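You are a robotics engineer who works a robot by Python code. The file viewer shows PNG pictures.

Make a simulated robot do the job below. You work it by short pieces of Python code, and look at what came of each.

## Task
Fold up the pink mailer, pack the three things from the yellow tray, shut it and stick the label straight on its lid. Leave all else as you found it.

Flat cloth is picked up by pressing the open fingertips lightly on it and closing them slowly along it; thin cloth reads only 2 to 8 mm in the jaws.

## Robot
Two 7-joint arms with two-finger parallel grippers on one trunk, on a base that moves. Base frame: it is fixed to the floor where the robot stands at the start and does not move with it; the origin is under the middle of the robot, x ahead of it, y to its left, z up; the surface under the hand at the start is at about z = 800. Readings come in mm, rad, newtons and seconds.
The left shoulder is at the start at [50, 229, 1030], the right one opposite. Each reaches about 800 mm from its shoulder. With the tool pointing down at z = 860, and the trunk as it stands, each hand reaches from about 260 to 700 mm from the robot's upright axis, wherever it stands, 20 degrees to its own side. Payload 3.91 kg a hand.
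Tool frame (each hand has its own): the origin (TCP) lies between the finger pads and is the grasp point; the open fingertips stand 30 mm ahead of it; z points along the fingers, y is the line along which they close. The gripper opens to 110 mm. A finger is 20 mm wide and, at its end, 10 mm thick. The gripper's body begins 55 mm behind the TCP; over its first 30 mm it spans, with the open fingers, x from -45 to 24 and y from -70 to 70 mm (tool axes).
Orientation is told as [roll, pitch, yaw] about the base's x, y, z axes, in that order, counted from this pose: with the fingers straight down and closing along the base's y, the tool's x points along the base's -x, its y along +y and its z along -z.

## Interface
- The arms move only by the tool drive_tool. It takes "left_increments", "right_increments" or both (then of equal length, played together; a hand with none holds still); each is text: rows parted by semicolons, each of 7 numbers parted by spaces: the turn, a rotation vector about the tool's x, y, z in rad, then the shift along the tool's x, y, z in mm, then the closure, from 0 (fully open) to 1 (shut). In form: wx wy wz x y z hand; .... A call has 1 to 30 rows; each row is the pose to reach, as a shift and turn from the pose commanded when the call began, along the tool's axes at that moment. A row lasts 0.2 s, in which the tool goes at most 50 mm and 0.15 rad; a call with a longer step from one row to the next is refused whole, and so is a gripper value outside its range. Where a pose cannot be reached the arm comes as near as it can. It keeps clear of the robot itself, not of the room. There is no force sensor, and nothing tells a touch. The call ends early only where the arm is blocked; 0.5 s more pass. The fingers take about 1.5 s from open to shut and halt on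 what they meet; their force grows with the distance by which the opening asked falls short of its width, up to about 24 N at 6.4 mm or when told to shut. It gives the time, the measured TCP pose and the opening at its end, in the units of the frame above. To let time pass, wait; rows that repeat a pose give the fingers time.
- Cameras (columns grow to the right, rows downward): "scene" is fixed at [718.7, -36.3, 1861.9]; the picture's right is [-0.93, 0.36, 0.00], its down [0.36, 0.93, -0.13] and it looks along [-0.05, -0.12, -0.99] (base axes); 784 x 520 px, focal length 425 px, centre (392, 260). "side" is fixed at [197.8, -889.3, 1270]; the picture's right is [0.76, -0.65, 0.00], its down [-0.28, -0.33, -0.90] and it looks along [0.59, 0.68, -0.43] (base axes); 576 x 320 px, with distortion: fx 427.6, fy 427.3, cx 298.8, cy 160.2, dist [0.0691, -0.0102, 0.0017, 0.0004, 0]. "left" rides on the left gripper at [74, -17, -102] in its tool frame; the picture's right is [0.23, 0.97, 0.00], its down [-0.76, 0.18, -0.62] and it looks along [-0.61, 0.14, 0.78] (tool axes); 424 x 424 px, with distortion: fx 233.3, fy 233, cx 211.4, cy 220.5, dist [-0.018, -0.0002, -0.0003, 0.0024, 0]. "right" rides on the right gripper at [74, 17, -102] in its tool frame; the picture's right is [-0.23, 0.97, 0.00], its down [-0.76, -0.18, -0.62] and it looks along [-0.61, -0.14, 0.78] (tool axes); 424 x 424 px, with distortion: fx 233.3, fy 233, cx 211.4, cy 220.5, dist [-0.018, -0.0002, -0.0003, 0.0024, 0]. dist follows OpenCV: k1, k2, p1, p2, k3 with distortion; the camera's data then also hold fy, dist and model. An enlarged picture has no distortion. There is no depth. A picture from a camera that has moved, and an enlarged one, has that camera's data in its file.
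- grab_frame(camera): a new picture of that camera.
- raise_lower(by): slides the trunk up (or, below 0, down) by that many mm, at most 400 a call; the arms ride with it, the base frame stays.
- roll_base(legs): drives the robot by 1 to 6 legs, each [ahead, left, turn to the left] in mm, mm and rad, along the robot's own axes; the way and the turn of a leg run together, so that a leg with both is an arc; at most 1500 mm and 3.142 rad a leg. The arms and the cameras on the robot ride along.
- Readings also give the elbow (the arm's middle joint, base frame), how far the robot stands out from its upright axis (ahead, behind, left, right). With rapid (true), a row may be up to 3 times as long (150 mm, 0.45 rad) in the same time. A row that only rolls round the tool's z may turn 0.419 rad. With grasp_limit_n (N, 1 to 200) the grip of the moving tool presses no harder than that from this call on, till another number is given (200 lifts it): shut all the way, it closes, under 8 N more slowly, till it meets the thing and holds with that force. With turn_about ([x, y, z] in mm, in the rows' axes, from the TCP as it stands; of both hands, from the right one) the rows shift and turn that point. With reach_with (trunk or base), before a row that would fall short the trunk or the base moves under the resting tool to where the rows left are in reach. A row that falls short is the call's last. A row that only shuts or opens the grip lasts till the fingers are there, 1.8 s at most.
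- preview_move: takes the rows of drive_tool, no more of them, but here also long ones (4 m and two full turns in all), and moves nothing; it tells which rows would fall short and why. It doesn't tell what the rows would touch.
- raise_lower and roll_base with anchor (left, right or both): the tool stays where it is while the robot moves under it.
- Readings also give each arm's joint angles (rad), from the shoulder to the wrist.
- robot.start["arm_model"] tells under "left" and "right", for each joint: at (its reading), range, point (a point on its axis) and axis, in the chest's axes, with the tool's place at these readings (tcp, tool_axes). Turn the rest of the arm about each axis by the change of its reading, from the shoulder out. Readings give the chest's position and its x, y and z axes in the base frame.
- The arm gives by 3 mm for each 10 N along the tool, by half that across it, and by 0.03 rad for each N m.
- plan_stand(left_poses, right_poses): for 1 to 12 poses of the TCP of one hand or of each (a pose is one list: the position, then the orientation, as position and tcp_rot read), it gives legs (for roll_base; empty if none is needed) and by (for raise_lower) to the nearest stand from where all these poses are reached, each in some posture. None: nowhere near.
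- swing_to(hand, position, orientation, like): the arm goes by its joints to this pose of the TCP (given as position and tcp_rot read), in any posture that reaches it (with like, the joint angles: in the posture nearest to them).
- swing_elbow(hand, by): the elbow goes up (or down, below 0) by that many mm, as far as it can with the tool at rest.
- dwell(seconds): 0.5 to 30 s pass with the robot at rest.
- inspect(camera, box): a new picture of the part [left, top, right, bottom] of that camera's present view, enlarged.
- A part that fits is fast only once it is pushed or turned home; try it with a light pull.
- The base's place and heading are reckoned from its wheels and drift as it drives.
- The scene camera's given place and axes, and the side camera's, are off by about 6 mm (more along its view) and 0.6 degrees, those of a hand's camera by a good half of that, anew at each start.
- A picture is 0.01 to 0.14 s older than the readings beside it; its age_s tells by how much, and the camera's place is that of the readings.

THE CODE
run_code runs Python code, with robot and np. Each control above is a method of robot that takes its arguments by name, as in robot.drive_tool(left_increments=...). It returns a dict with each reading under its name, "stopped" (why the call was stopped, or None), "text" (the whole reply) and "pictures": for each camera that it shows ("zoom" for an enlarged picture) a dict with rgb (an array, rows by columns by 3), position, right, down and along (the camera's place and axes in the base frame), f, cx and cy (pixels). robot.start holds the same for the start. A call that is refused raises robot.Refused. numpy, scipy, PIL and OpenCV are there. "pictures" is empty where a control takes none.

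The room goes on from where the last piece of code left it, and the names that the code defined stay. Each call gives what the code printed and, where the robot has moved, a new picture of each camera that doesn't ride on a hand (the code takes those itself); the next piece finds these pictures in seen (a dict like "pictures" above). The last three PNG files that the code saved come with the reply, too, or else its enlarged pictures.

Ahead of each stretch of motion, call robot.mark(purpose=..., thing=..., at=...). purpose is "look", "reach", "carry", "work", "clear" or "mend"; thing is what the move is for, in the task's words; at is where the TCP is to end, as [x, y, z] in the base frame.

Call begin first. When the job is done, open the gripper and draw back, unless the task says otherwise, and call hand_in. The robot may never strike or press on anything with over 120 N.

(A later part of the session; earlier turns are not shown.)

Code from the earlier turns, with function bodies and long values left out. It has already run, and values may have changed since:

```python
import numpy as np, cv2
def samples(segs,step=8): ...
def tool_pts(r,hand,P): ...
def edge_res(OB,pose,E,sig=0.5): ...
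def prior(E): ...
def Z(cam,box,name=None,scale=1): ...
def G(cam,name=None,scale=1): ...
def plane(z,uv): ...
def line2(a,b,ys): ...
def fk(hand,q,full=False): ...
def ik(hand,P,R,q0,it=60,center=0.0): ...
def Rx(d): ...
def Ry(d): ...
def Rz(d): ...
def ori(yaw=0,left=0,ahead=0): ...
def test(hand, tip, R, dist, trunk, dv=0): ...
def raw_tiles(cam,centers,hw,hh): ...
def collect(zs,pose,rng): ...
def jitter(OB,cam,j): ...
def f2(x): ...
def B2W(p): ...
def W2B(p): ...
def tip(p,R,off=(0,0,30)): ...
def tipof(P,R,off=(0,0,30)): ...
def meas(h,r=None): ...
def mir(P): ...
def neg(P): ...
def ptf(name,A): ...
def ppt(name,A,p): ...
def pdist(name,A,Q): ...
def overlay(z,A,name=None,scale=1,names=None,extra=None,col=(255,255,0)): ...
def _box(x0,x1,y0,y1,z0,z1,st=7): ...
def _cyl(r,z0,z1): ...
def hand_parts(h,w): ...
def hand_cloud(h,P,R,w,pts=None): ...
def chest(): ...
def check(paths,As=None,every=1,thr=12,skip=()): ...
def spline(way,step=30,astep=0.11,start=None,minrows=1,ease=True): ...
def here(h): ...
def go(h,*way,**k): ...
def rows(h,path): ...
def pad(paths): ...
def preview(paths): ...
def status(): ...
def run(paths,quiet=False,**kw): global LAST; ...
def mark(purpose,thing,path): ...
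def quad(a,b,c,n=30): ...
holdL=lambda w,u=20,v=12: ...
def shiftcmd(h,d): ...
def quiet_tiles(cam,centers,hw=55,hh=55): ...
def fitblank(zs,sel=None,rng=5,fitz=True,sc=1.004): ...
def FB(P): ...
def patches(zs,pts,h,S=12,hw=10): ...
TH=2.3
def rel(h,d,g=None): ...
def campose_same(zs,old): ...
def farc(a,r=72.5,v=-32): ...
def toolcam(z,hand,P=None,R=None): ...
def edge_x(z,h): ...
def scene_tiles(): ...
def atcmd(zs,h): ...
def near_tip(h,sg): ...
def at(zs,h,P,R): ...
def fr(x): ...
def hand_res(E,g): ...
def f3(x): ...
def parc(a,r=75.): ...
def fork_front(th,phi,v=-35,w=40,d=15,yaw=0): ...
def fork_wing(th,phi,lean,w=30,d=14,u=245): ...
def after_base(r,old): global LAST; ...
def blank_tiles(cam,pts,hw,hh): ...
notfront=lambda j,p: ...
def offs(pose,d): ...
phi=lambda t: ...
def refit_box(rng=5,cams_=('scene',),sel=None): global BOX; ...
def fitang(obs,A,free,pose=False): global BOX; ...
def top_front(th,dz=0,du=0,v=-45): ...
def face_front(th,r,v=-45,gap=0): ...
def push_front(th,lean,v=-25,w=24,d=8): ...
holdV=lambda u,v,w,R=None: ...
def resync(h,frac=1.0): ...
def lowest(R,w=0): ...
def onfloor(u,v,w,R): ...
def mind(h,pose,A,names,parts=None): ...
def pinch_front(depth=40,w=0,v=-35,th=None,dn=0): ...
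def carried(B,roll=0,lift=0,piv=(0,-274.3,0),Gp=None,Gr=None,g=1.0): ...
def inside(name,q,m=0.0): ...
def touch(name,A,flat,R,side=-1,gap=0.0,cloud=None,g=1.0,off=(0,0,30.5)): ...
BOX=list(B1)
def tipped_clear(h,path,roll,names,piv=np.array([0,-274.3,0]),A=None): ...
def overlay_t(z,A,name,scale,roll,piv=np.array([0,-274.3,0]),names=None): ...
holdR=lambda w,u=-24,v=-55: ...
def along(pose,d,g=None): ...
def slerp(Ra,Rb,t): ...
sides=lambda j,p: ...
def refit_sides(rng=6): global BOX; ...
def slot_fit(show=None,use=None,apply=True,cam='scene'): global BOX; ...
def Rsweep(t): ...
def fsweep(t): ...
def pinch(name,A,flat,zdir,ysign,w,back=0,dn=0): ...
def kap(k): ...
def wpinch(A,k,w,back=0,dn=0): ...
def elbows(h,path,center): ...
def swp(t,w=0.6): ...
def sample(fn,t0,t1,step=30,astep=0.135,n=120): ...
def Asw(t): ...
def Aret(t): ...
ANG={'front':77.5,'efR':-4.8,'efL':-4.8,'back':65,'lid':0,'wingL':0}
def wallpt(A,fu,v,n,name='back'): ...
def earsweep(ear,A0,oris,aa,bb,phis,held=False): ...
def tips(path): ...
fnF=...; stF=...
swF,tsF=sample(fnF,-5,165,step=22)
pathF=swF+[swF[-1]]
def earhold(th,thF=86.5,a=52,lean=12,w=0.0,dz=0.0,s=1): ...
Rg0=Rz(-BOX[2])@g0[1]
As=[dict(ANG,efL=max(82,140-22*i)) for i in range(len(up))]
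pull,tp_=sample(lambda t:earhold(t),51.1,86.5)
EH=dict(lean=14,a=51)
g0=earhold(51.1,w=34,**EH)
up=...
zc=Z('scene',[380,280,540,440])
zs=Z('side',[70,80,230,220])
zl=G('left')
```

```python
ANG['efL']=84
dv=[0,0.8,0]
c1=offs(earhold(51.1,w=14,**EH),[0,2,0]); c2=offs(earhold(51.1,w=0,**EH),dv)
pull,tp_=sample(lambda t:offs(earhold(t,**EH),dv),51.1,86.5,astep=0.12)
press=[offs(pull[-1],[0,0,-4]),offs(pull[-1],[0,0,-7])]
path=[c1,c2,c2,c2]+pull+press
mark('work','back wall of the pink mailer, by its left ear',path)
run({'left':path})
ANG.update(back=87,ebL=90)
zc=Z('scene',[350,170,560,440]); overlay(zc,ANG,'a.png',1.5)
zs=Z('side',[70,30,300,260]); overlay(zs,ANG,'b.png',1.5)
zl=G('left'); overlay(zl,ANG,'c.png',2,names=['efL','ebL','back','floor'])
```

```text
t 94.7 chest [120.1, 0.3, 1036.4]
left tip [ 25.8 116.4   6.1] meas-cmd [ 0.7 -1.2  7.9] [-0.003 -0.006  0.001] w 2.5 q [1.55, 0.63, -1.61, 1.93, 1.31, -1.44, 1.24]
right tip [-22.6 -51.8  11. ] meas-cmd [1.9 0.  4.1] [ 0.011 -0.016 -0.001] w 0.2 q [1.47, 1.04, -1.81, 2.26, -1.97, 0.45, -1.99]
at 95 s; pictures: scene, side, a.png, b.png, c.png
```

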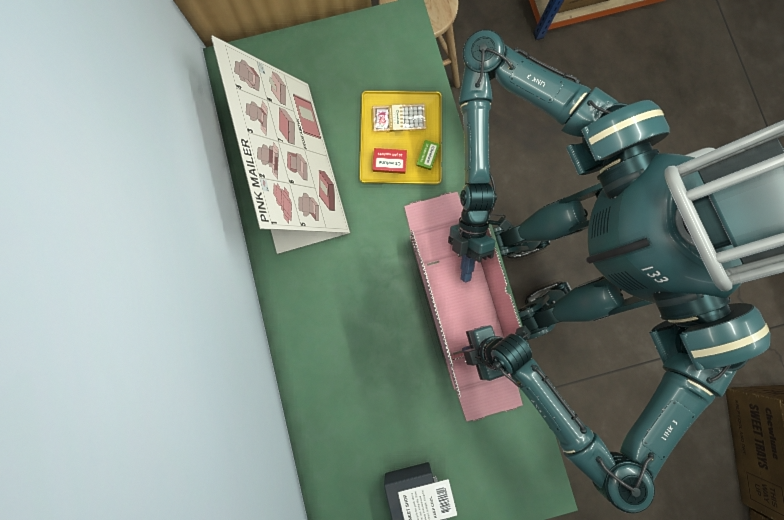

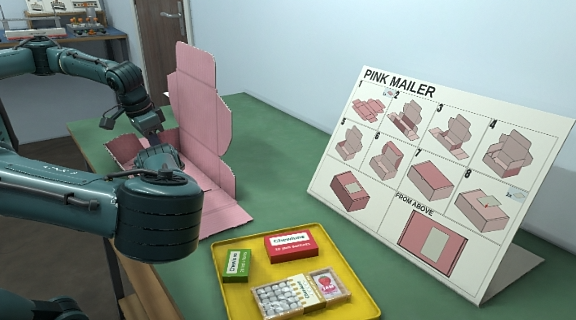

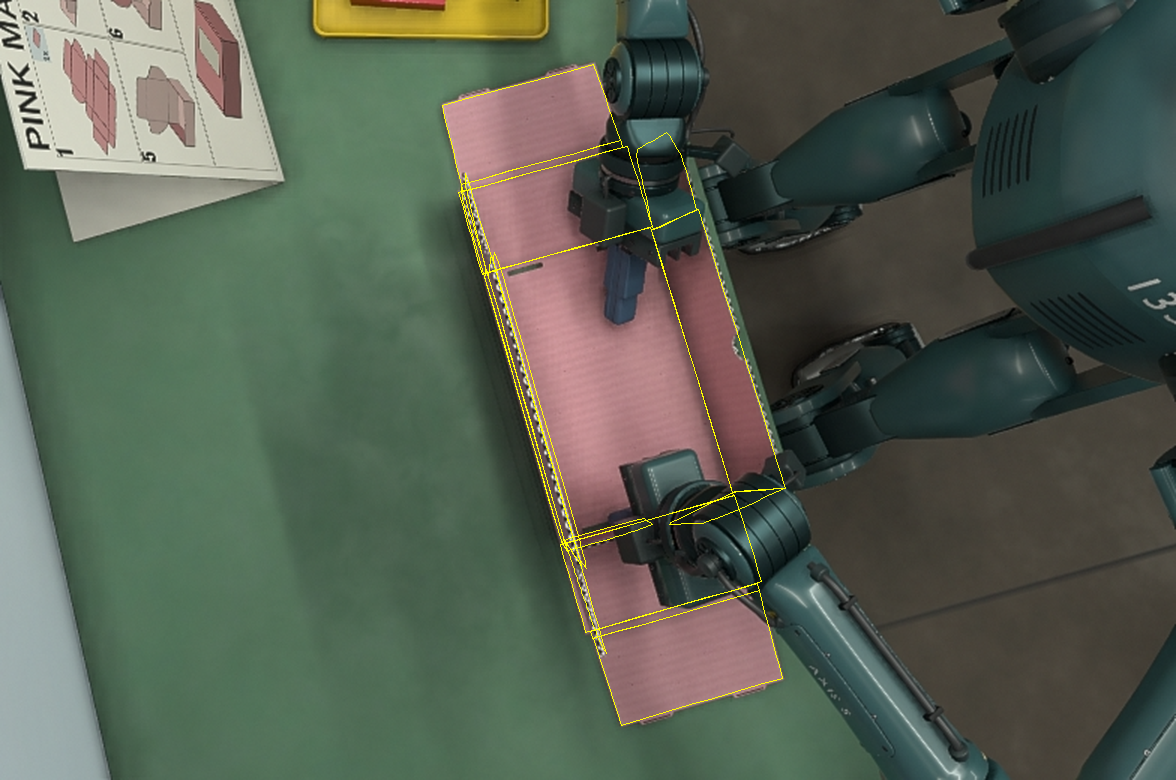

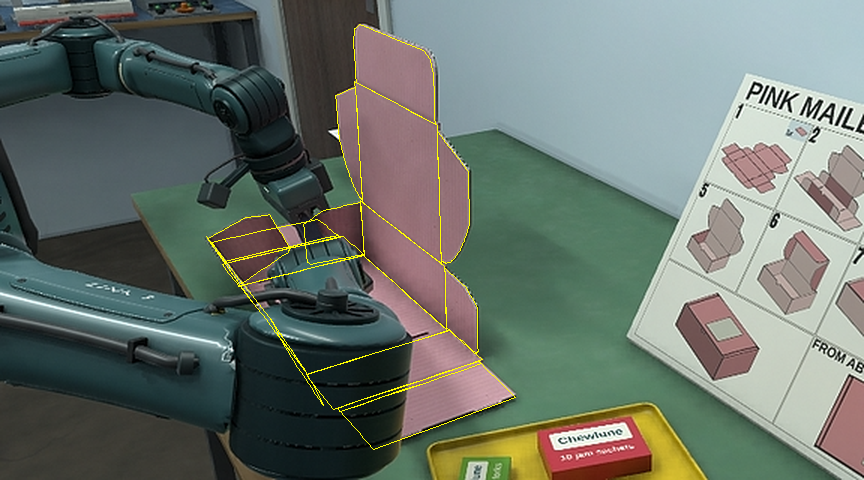

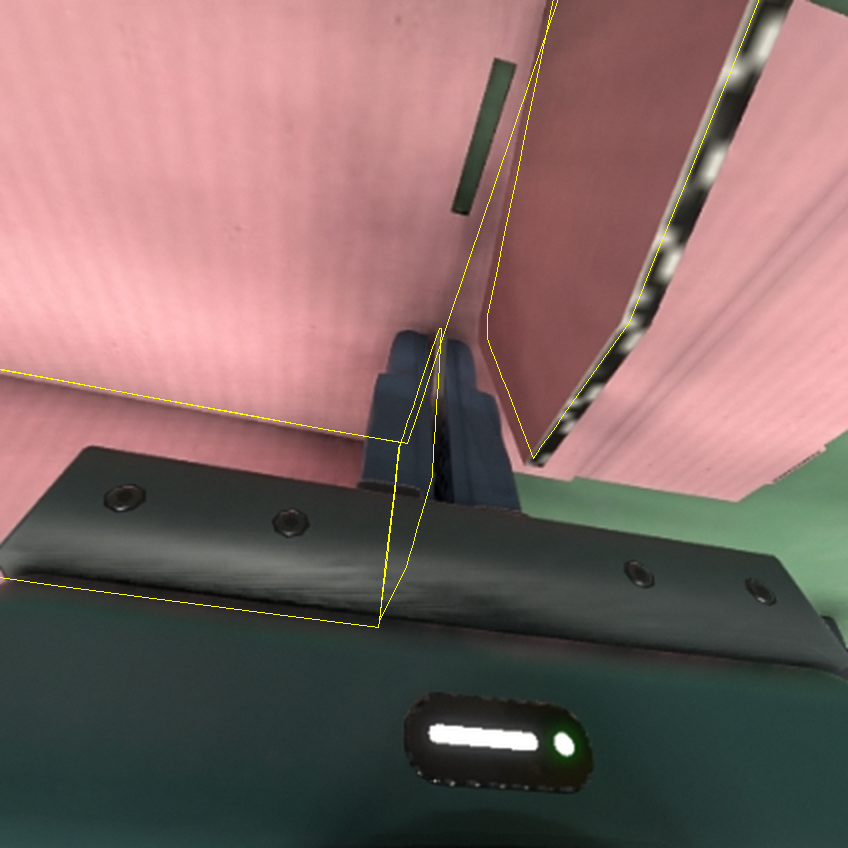

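```python
ANG.update(back=86.7)
phR=[0,45,90,130,171]
fnBR,stBR=earsweep('ebR',ANG,[(8,-48,-10),(6,-46,-15),(4,-44,-21),(2,-42,-27),(0,-40,-32)],[50,50,51,52,52],[34,33,32,31,30],phR,held=True)
swBR,tsBR=sample(fnBR,0,171,step=21)
preBR=go('right',(*tip((-8,-80,26),ori(0,-46,-25)),1.0),(*tip((40,-185,34),ori(4,-47,-18)),1.0),(*tip((78,-214,35),ori(6,-48,-13)),1.0),(*tip((104,-198,35),ori(8,-48,-10)),1.0),offs(fnBR(0),[5,-2,0]),step=36)
tips(preBR); tips(swBR)
check({'right':preBR},[ANG]*len(preBR),thr=25,skip=('left',))
check({'right':swBR},[stBR(t) for t in tsBR],thr=25,skip=('left',))
elbows('right',preBR+swBR,0)
preview({'right':preBR+swBR})
```

```text
[[-14, -69, 21], [-3, -92, 28], [9, -121, 31], [22, -153, 33], [37, -181, 34], [60, -206, 35], [87, -211, 35], [104, -194, 35], [103, -169, 34]]
[[80, -170, 35], [62, -167, 36], [47, -159, 36], [35, -146, 36], [28, -129, 36], [26, -111, 36], [30, -93, 35], [42, -78, 34], [58, -68, 33]]
reach {'right': (np.float64(0.0), 'j7', 5)}
close: {'right fing table': (10.4, 0), 'right fing floor': (8.1, 0), 'right fing ebR': (5.1, 8), 'right fing outR': (17.9, 2), 'right fing topR': (22.1, 4), 'right fing inR': (22.3, 5), 'right body table': (24.0, 0), 'right body wingR': (15.6, 8), 'right body outR': (21.7, 0), 'right body tray': (16.9, 5), 'right cam efR': (13.5, 0)}
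reach {'right': (np.float64(0.03), 'j7', 0)}
close: {'right fing table': (21.8, 8), 'right fing floor': (19.5, 8), 'right fing back': (6.9, 8), 'right fing ebR': (0.0, 0), 'right fing outR': (22.8, 0), 'right body wingR': (14.6, 8), 'right cam front': (22.7, 8), 'right cam efR': (14.5, 7)}
0 [[329, -495, 1023], [294, -514, 1034], [271, -523, 1032], [297, -508, 990], [332, -489, 983], [300, -507, 992], [290, -513, 997], [306, -505, 993], [337, -485, 984]] [ 1.24  0.98 -1.4   2.11 -2.01  0.73 -2.04]
every row is in reach
at 95 s; pictures: scene, side
```

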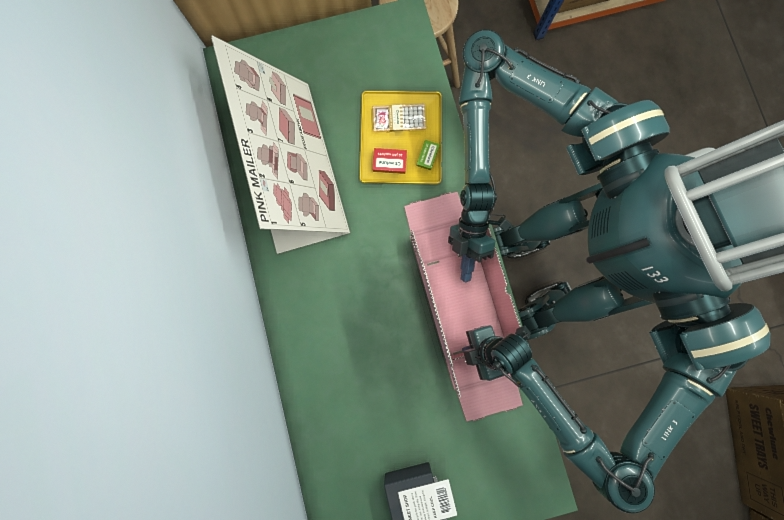

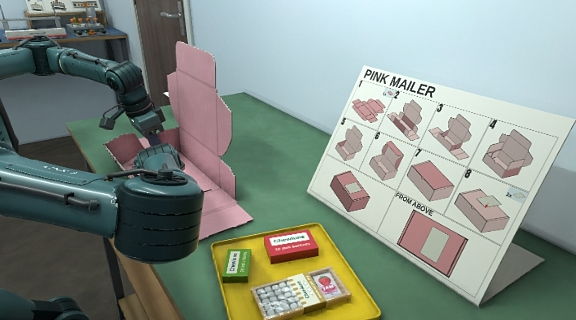

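```python
fnBR,stBR=earsweep('ebR',ANG,[(-4,-47,-10),(-4,-45,-15),(-3,-43,-21),(-2,-41,-27),(0,-39,-32)],[50,50,51,52,52],[35,35,34,33,32],phR,held=True)
swBR,tsBR=sample(fnBR,0,171,step=21)
preBR=go('right',(*tip((-8,-80,28),ori(-1,-46,-25)),1.0),(*tip((38,-185,37),ori(-3,-46,-18)),1.0),(*tip((78,-215,38),ori(-4,-46,-13)),1.0),(*tip((105,-199,37),ori(-4,-47,-10)),1.0),offs(fnBR(0),[5,-2,0]),step=36)
check({'right':preBR},[ANG]*len(preBR),thr=20,skip=('left',))
check({'right':swBR},[stBR(t) for t in tsBR],thr=20,skip=('left',))
mark('reach','right back ear of the pink mailer',preBR)
run({'right':preBR})
slot_fit(use=[1,3,2],apply=False)
zc=Z('scene',[380,170,540,330]); overlay(zc,ANG,'a.png',1.5)
zs=Z('side',[110,120,270,260]); overlay(zs,ANG,'b.png',1.5)
zr=G('right'); overlay(zr,ANG,'c.png',2,names=['efR','ebR','back','floor','outR'])
```

```text
reach {'right': (np.float64(0.12), 'j7', 6)}
close: {'right fing table': (11.7, 0), 'right fing floor': (9.4, 0), 'right fing ebR': (5.0, 8), 'right body wingR': (14.0, 8), 'right cam efR': (14.8, 0)}
reach {'right': (np.float64(0.27), 'j7', 0)}
close: {'right fing back': (6.9, 7), 'right fing ebR': (0.0, 0), 'right body wingR': (13.5, 0), 'right cam efR': (18.1, 7)}
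t 97.6 chest [120.5, 0.2, 1036.3]
left tip [ 26.1 116.5   6.1] meas-cmd [ 1.1 -1.1  7.9] [-0.002 -0.004  0.007] w 2.5 q [1.55, 0.63, -1.61, 1.93, 1.31, -1.45, 1.24]
right tip [  99.3 -167.9   36.1] meas-cmd [-0.6  1.2  0.6] [-0.    -0.008  0.001] w 0.2 q [1.52, 1.08, -1.67, 1.67, -0.92, 0.87, -2.77]
slots 2 [549.9  -7.7] -4.95 res [[0.0, -0.0], [-0.0, 0.0]]
at 98 s; pictures: scene, side, a.png, b.png, c.png
```

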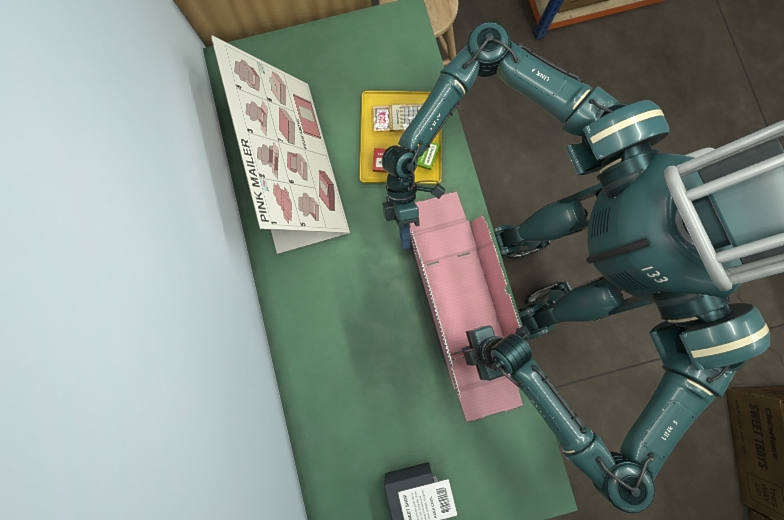

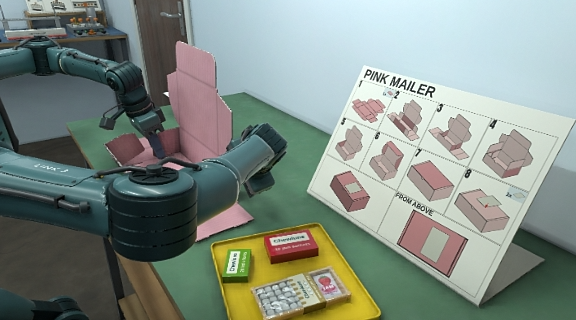

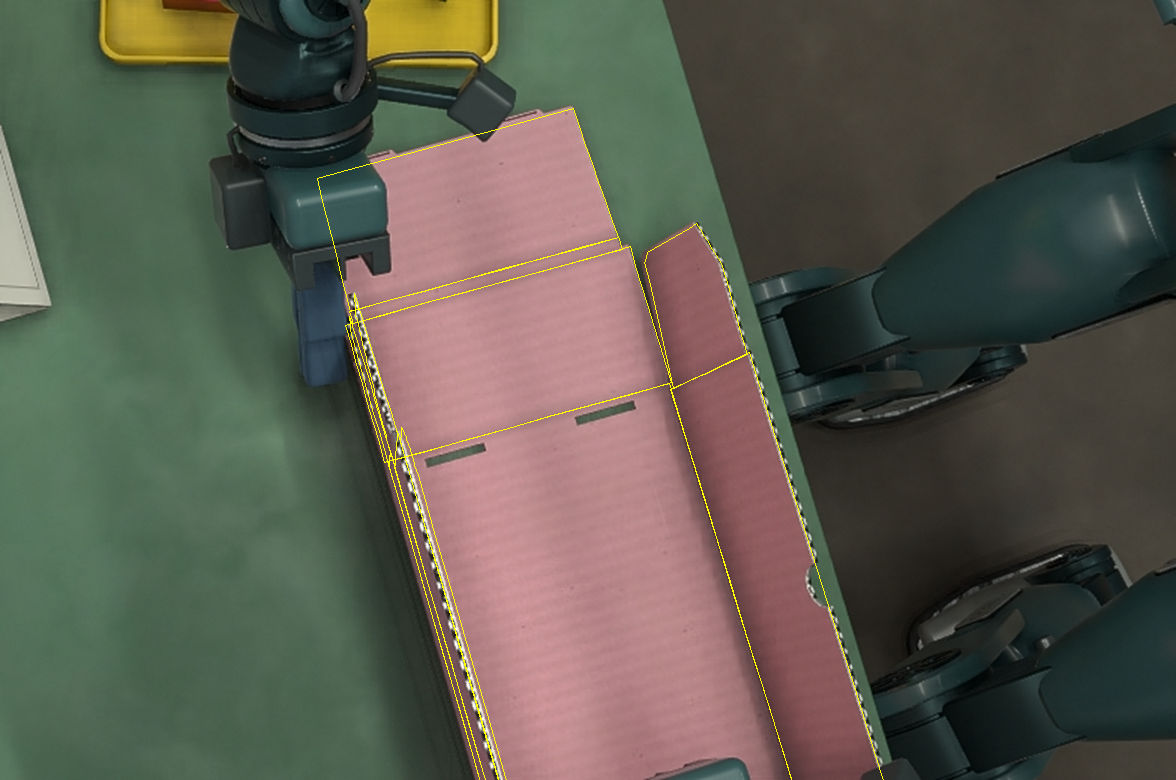

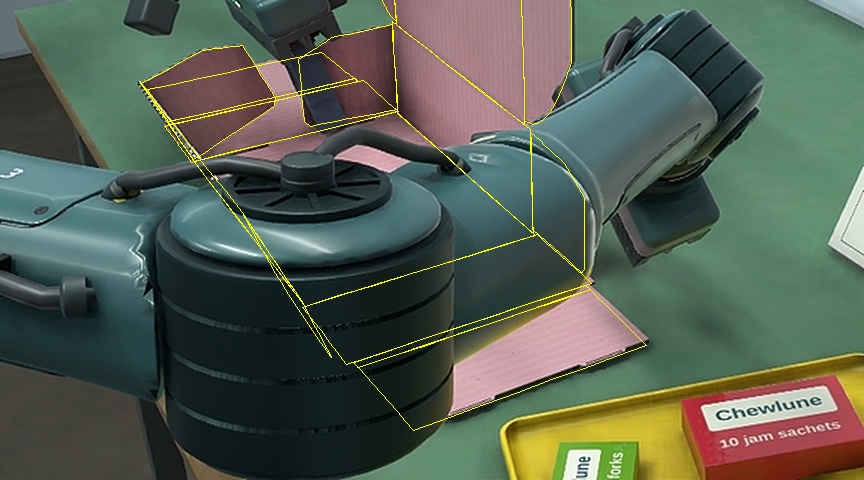

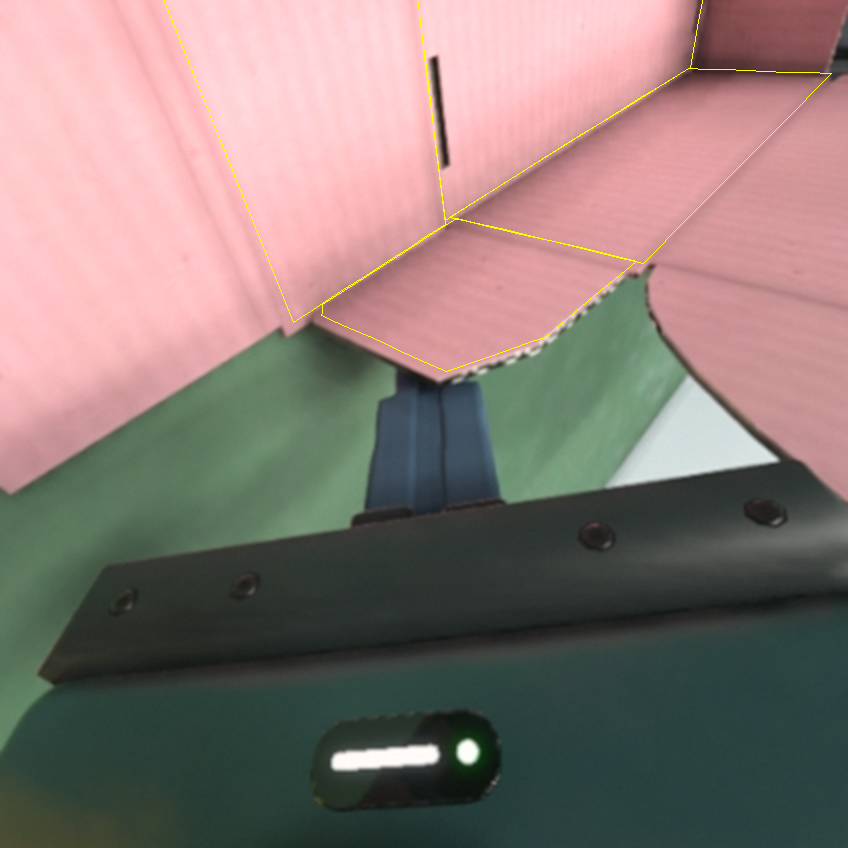

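```python
BOX=[549.8,-7.7,-4.97]
fnBR,stBR=earsweep('ebR',ANG,[(-4,-47,-10),(-4,-45,-15),(-3,-43,-21),(-2,-41,-27),(0,-39,-32)],[50,50,51,52,52],[35,36,36,35,34],phR,held=True)
swBR,tsBR=sample(fnBR,10,171,step=20)
path=[fnBR(0),fnBR(10)]+swBR+[swBR[-1]]
mark('work','right back ear of the pink mailer',path)
run({'right':path})
slot_fit(use=[1,3,2],apply=False)
zc=Z('scene',[380,170,540,330]); overlay(zc,stBR(171),'a.png',1.5)
zr=G('right'); overlay(zr,stBR(171),'c.png',2,names=['efR','ebR','back','floor','outR'])
```

```text
t 100.1 chest [120.6, -0.7, 1034.0]
left tip [ 26.3 116.7   6. ] meas-cmd [ 1.6 -0.8  7.8] [-0.002 -0.004  0.008] w 2.5 q [1.56, 0.63, -1.61, 1.93, 1.31, -1.44, 1.24]
right tip [ 57.9 -67.6  36.1] meas-cmd [-0.4 -0.1 -0.5] [ 0.004 -0.002 -0.   ] w 0.2 q [1.62, 0.96, -1.82, 2.12, -2.02, 0.57, -1.87]
slots found 0
at 100 s; pictures: scene, side, a.png, c.png
```

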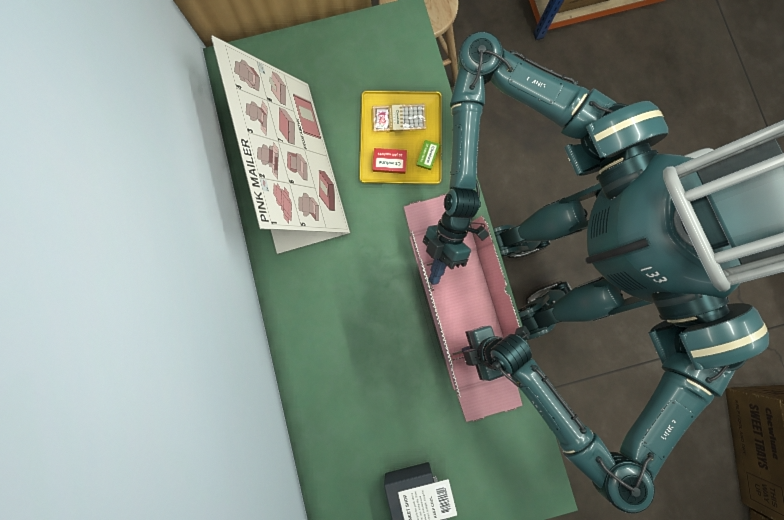

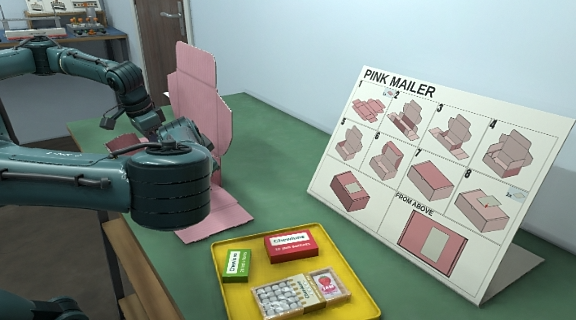

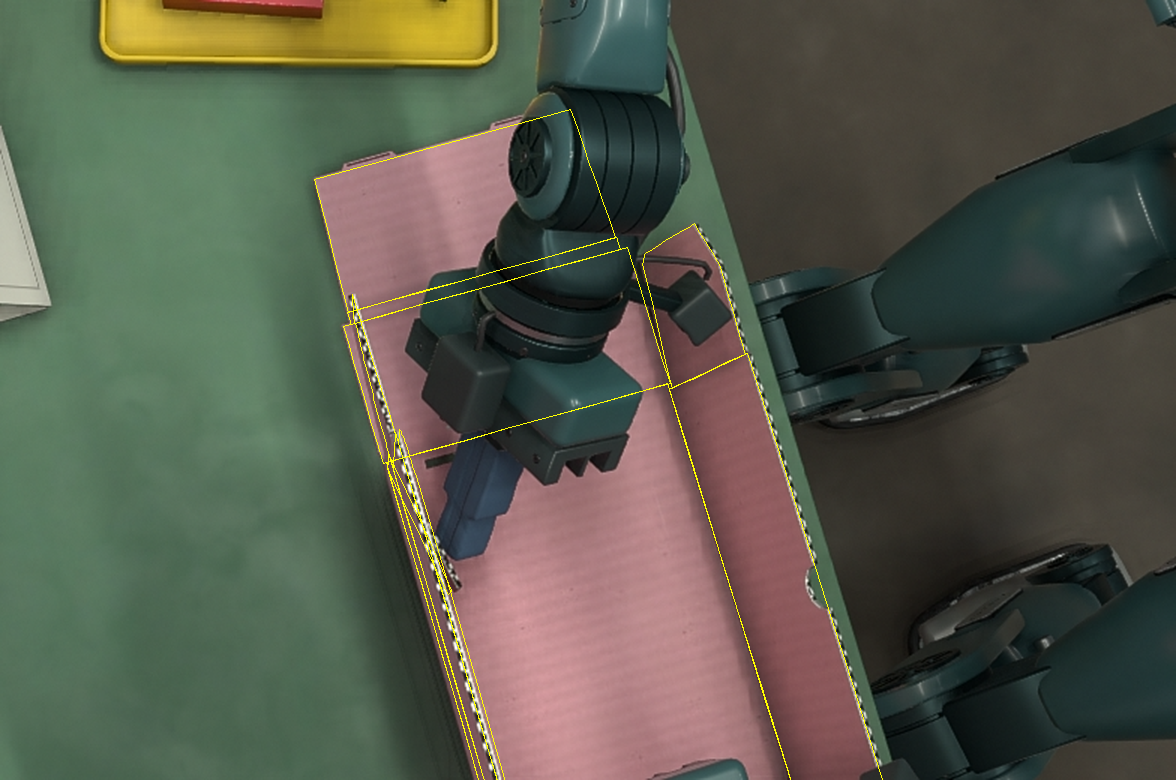

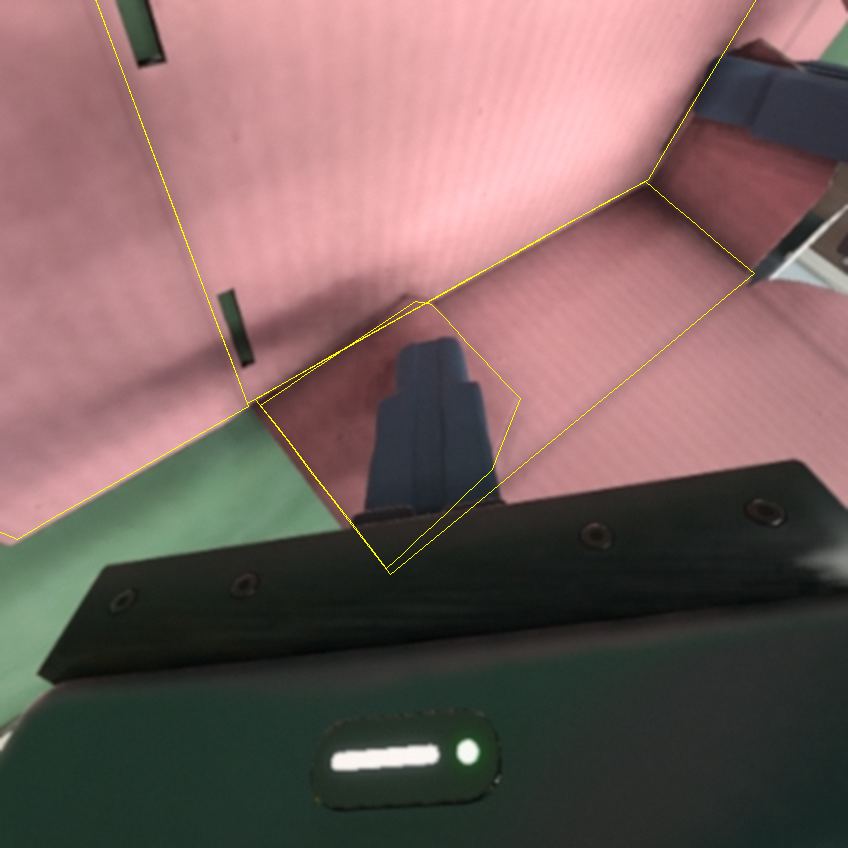

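```python
ANG['ebR']=86
phF=[-5,45,90,130,165]
fnFR,stFR=earsweep('efR',ANG,[(-4,-38,-14),(-4,-37,-9),(-4,-35,-3),(-4,-32,3),(-4,-30,6)],[50,50,51,52,52],[26,26,20,14,13],phF,held=True)
swFR,tsFR=sample(fnFR,8,165,step=21)
preFR=go('right',(*tip((22,-102,40),ori(-1,-39,-24)),1.0),(*tip((-20,-176,41),ori(-2,-39,-16)),1.0),(*tip((-74,-216,34),ori(-3,-38,-13)),1.0),(*tip((-112,-202,29),ori(-4,-38,-14)),1.0),offs(fnFR(-5),[-4,-2,0]),step=36)
tips(preFR); tips(swFR)
check({'right':preFR},[dict(ANG,ebR=max(86,150-28*i)) for i in range(len(preFR))],thr=25,skip=('left',))
check({'right':swFR},[stFR(t) for t in tsFR],thr=25,skip=('left',))
elbows('right',preFR+swFR,0)
preview({'right':preFR+[fnFR(-3),fnFR(8)]+swFR})
```

```text
[[39, -84, 39], [20, -105, 40], [4, -135, 41], [-13, -167, 41], [-36, -194, 40], [-66, -214, 35], [-101, -211, 31], [-113, -193, 26], [-109, -167, 19]]
[[-75, -168, 30], [-59, -161, 35], [-46, -149, 37], [-37, -133, 38], [-33, -115, 36], [-35, -97, 32], [-44, -81, 28], [-58, -69, 22]]
reach {'right': (np.float64(0.0), 'j4', 7), 'right short': [(7, 3, 0.01), (8, 4, 0.02)]}
close: {'right fing table': (10.6, 8), 'right fing ebR': (7.4, 0), 'right fing efR': (4.0, 8), 'right fing outR': (23.6, 8), 'right fing inR': (24.8, 5), 'right cam efR': (23.2, 0)}
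reach {'right': (np.float64(0.11), 'j4', 0)}
close: {'right fing table': (15.5, 7), 'right fing floor': (13.2, 7), 'right fing front': (10.8, 7), 'right fing efR': (0.1, 0), 'right fing outR': (20.6, 0)}
0 [[348, -485, 1045], [294, -514, 1047], [223, -536, 1037], [155, -540, 1025], [204, -538, 1030], [255, -528, 1040], [308, -508, 1049], [356, -478, 1057], [381, -457, 1060]] [ 1.72  0.88 -1.82  2.14 -1.3   0.93 -1.82]
right hand would fall short: row 8, 9 (row 8: joint 4 at its end (1 is at the shoulder); short by 7.0 mm and 0.0 rad; another posture of the arm reaches the last pose; with reach_with the robot looks for a place from which the rows are in reach)
at 100 s; pictures: scene, side
```

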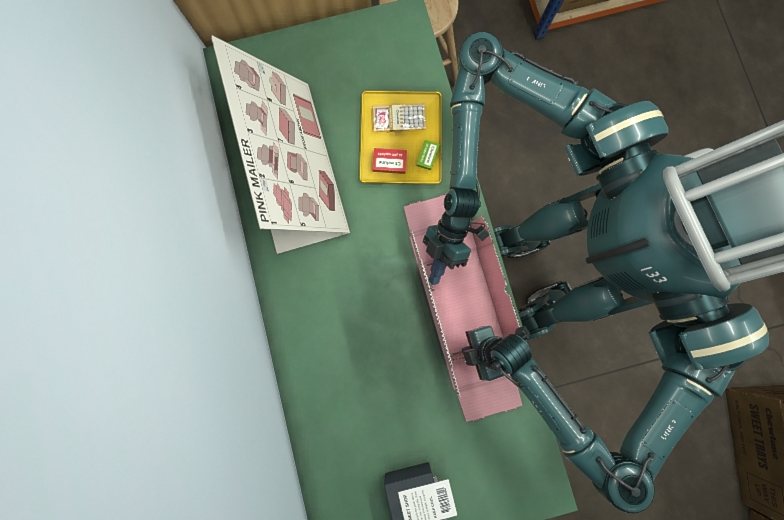

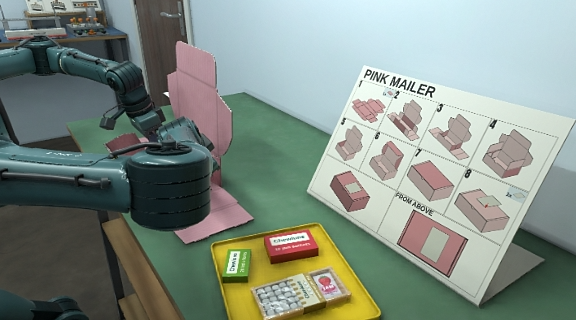

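```python
fnFR,stFR=earsweep('efR',ANG,[(-4,-46,-3),(-4,-42,-2),(-4,-37,0),(-4,-33,3),(-4,-30,6)],[50,50,51,52,52],[28,27,20,14,13],phF,held=True)
swFR,tsFR=sample(fnFR,8,165,step=21)
preFR=go('right',(*tip((22,-102,40),ori(-1,-40,-23)),1.0),(*tip((-20,-176,41),ori(-2,-42,-13)),1.0),(*tip((-74,-219,34),ori(-3,-44,-6)),1.0),(*tip((-116,-204,29),ori(-4,-46,-3)),1.0),offs(fnFR(-5),[-4,-2,0]),step=36)
tips(preFR); tips([fnFR(-3),fnFR(8)]+swFR)
check({'right':preFR},[dict(ANG,ebR=max(86,150-28*i)) for i in range(len(preFR))],thr=25,skip=('left',))
check({'right':swFR},[stFR(t) for t in tsFR],thr=25,skip=('left',))
elbows('right',preFR+swFR,0)
preview({'right':preFR+[fnFR(-3),fnFR(8)]+swFR})
```

```text
[[43, -80, 38], [26, -98, 40], [10, -122, 40], [-5, -152, 41], [-23, -180, 41], [-48, -206, 38], [-77, -219, 34], [-111, -210, 31], [-117, -192, 25], [-116, -167, 18]]
[[-110, -166, 19], [-97, -169, 23], [-79, -169, 30], [-62, -163, 35], [-47, -151, 38], [-37, -135, 38], [-33, -116, 36], [-34, -98, 33], [-43, -81, 28], [-58, -69, 22]]
reach {'right': (np.float64(0.09), 'j4', 9)}
close: {'right fing table': (11.0, 9), 'right fing back': (22.5, 0), 'right fing ebR': (0.8, 2), 'right fing efR': (4.3, 9), 'right fing inR': (24.7, 6), 'right body tray': (23.7, 6), 'right cam efR': (22.8, 0)}
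reach {'right': (np.float64(0.21), 'j4', 0)}
close: {'right fing table': (15.5, 7), 'right fing floor': (13.2, 7), 'right fing front': (10.8, 7), 'right fing efR': (0.0, 0), 'right fing outR': (20.4, 0)}
0 [[351, -482, 1045], [307, -509, 1047], [244, -531, 1038], [180, -540, 1029], [171, -540, 1028], [231, -534, 1035], [280, -520, 1045], [331, -495, 1057], [370, -466, 1066]] [ 1.76  0.87 -1.88  2.14 -1.28  0.9  -1.83]
every row is in reach
at 100 s; pictures: scene, side
```

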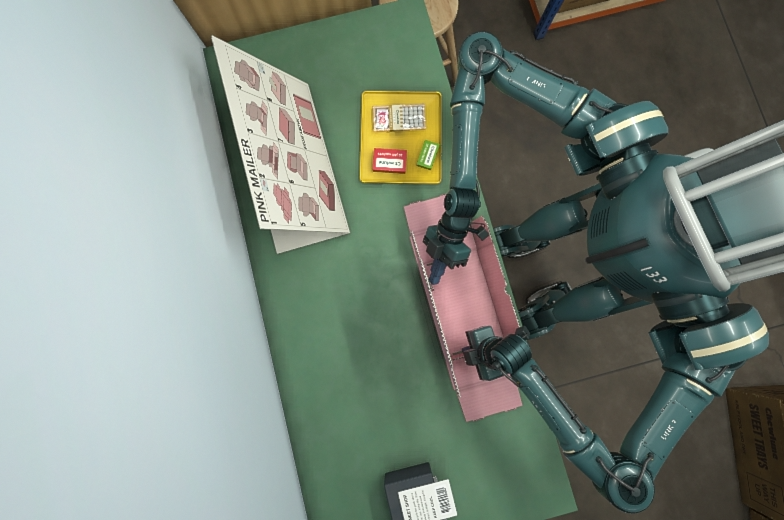

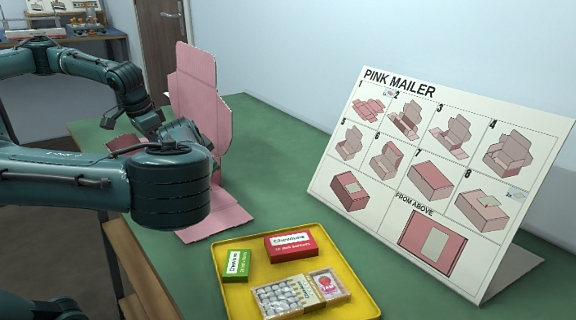

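```python
mark('reach','right front ear of the pink mailer',preFR)
run({'right':preFR})
slot_fit(use=[1,3,2],apply=False)
zc=Z('scene',[380,170,540,330]); overlay(zc,ANG,'a.png',1.5)
zs=Z('side',[110,120,270,260]); overlay(zs,ANG,'b.png',1.5)
zr=G('right'); overlay(zr,ANG,'c.png',2,names=['efR','ebR','front','floor','outR'])
```

```text
t 102.6 chest [119.8, -0.2, 1035.0]
left tip [ 26.3 116.7   5.9] meas-cmd [ 1.6 -0.8  7.7] [-0.002 -0.004  0.008] w 2.5 q [1.56, 0.63, -1.61, 1.93, 1.31, -1.44, 1.24]
right tip [-115.5 -165.8   15.9] meas-cmd [ 0.5  1.1 -2.4] [ 0.002 -0.004  0.003] w 0.2 q [1.54, 1.54, -1.83, 2.41, -1.21, 0.74, -2.42]
slots 2 [550.8  -7.2] -5.05 res [[-0.0, 0.0], [0.0, -0.0]]
at 103 s; pictures: scene, side, a.png, b.png, c.png
```

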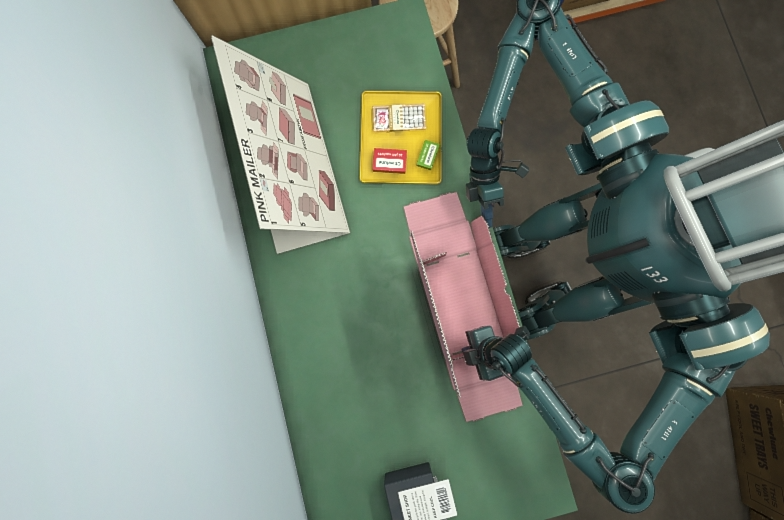

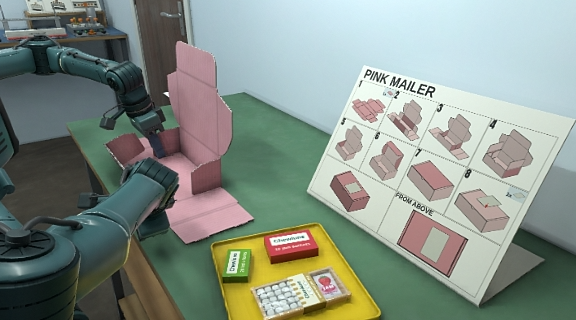

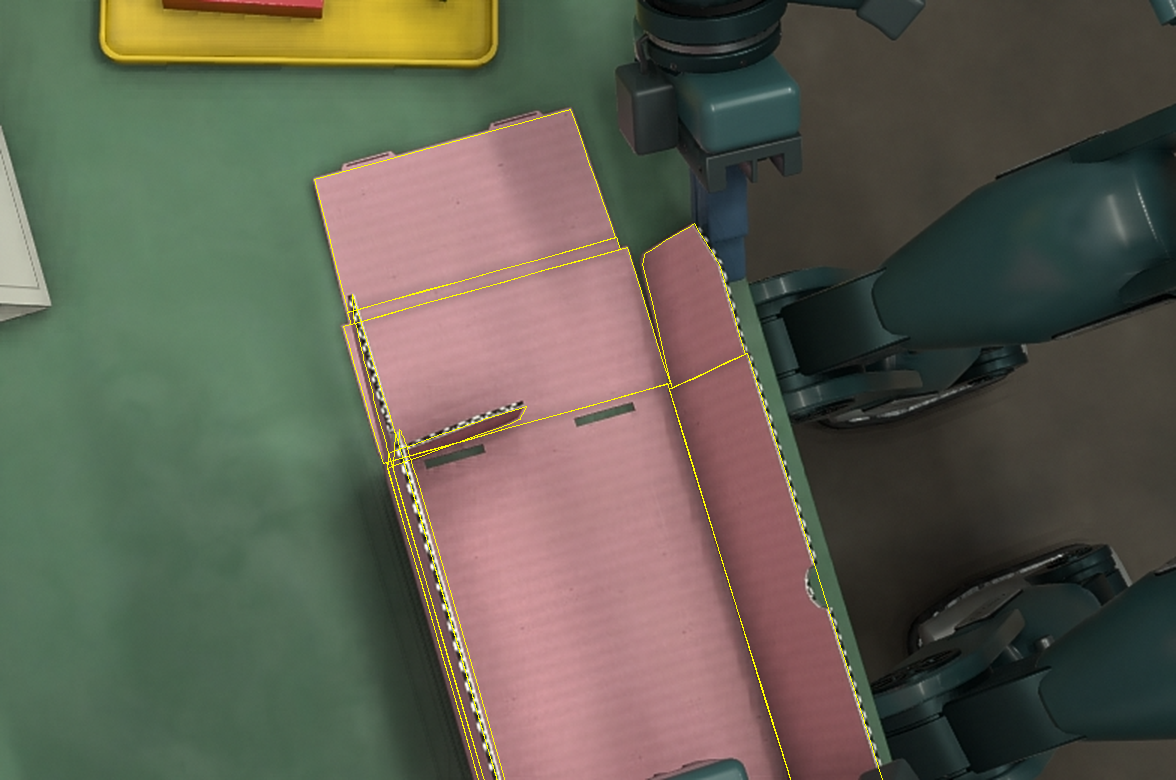

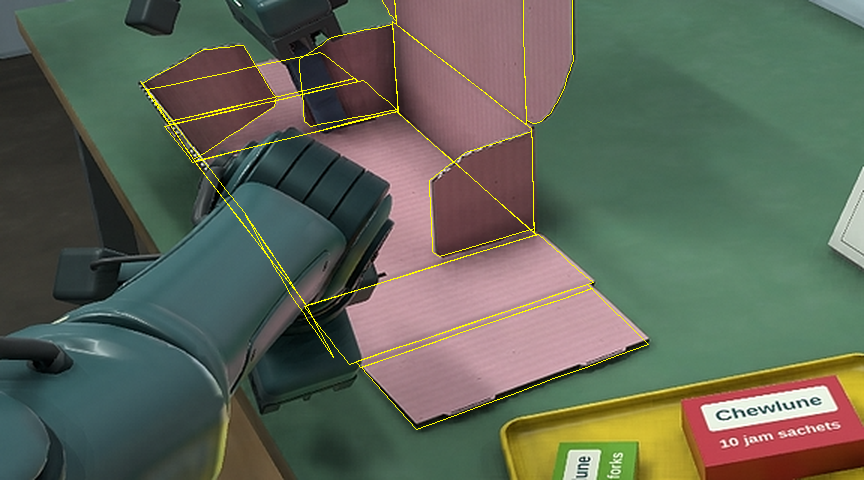

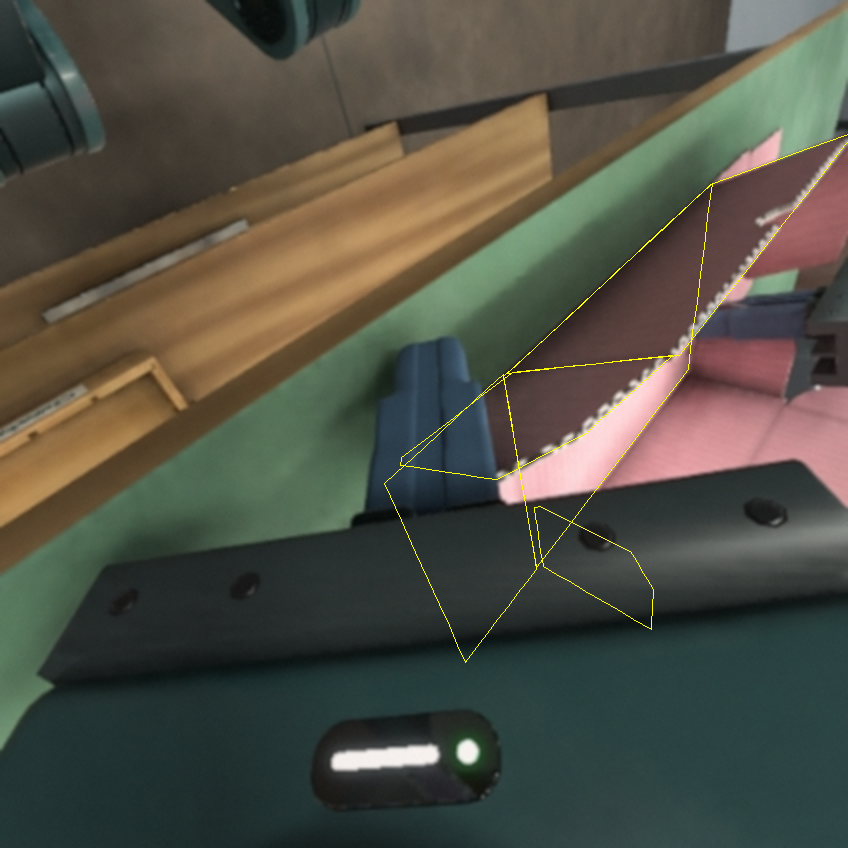

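```python
BOX=[550.4,-7.4,-5.03]; ANG['ebR']=85
path=[fnFR(-3),fnFR(4),fnFR(14),fnFR(26)]
mark('work','right front ear of the pink mailer',[fnFR(165)])
run({'right':path})
zc=Z('scene',[380,170,540,330]); overlay(zc,stFR(26),'a.png',1.5)
```

```text
t 103.9 chest [119.8, -0.2, 1035.0]
left tip [ 25.7 116.    6. ] meas-cmd [ 1.7 -1.   7.8] [-0.006 -0.005  0.009] w 2.5 q [1.56, 0.63, -1.61, 1.93, 1.31, -1.44, 1.24]
right tip [ -76.1 -170.7   30.4] meas-cmd [ 1.3 -2.1  0.2] [ 0.003 -0.002  0.002] w 0.2 q [1.58, 1.43, -1.77, 2.3, -1.16, 0.83, -2.37]
at 104 s; pictures: scene, side, a.png
```

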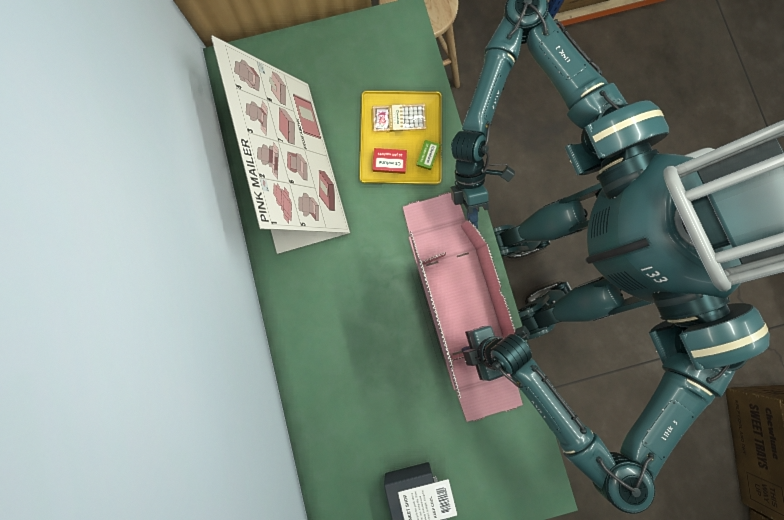

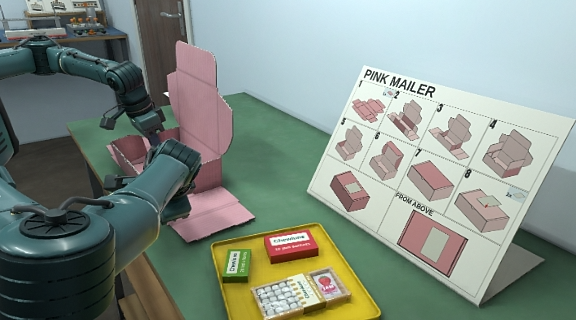

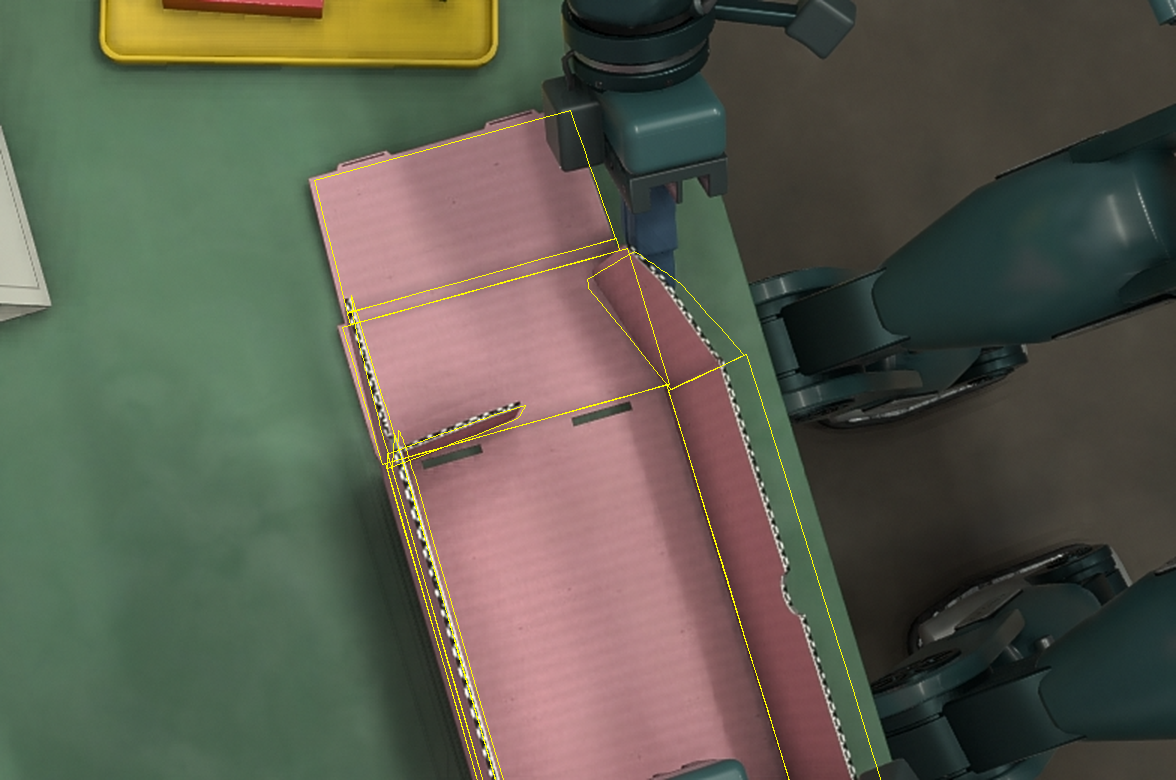

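```python
BOX=[551.0,-7.4,-4.75]
def fnFR2(phi):
    A=dict(ANG,front=np.interp(phi,[20,60,100,135,166],[79,80,77,73,70.5]))
    f,s_=earsweep('efR',A,[(-4,-46,-3),(-4,-42,-2),(-4,-37,0),(-4,-33,3),(-4,-30,6)],[50,50,51,52,52],[28,27,20,14,13],[-5,45,90,130,166],held=True)
    return f(phi)
swFR,tsFR=sample(fnFR2,20,166,step=21)
tips(swFR)
path=swFR+[swFR[-1]]
run({'right':path})
zc=Z('scene',[380,170,540,330]); overlay(zc,dict(ANG,efR=166),'a.png',1.5)
zr=G('right'); overlay(zr,dict(ANG,efR=166),'c.png',2,names=['efR','ebR','front','floor','outR'])
```

```text
[[-59, -164, 32], [-43, -152, 32], [-33, -136, 32], [-29, -117, 31], [-32, -98, 29], [-43, -81, 27], [-59, -69, 21]]
t 105.7 chest [120.7, -0.2, 1031.6]
left tip [ 25.5 116.1   6.1] meas-cmd [ 1.5 -0.8  7.9] [-0.004 -0.007  0.013] w 2.5 q [1.56, 0.63, -1.61, 1.93, 1.31, -1.45, 1.25]
right tip [-58.  -69.9  20.7] meas-cmd [ 0.7 -0.9 -0.8] [ 0.002 -0.007 -0.   ] w 0.2 q [1.77, 0.87, -1.88, 2.13, -1.27, 0.9, -1.84]
at 106 s; pictures: scene, side, a.png, c.png
```

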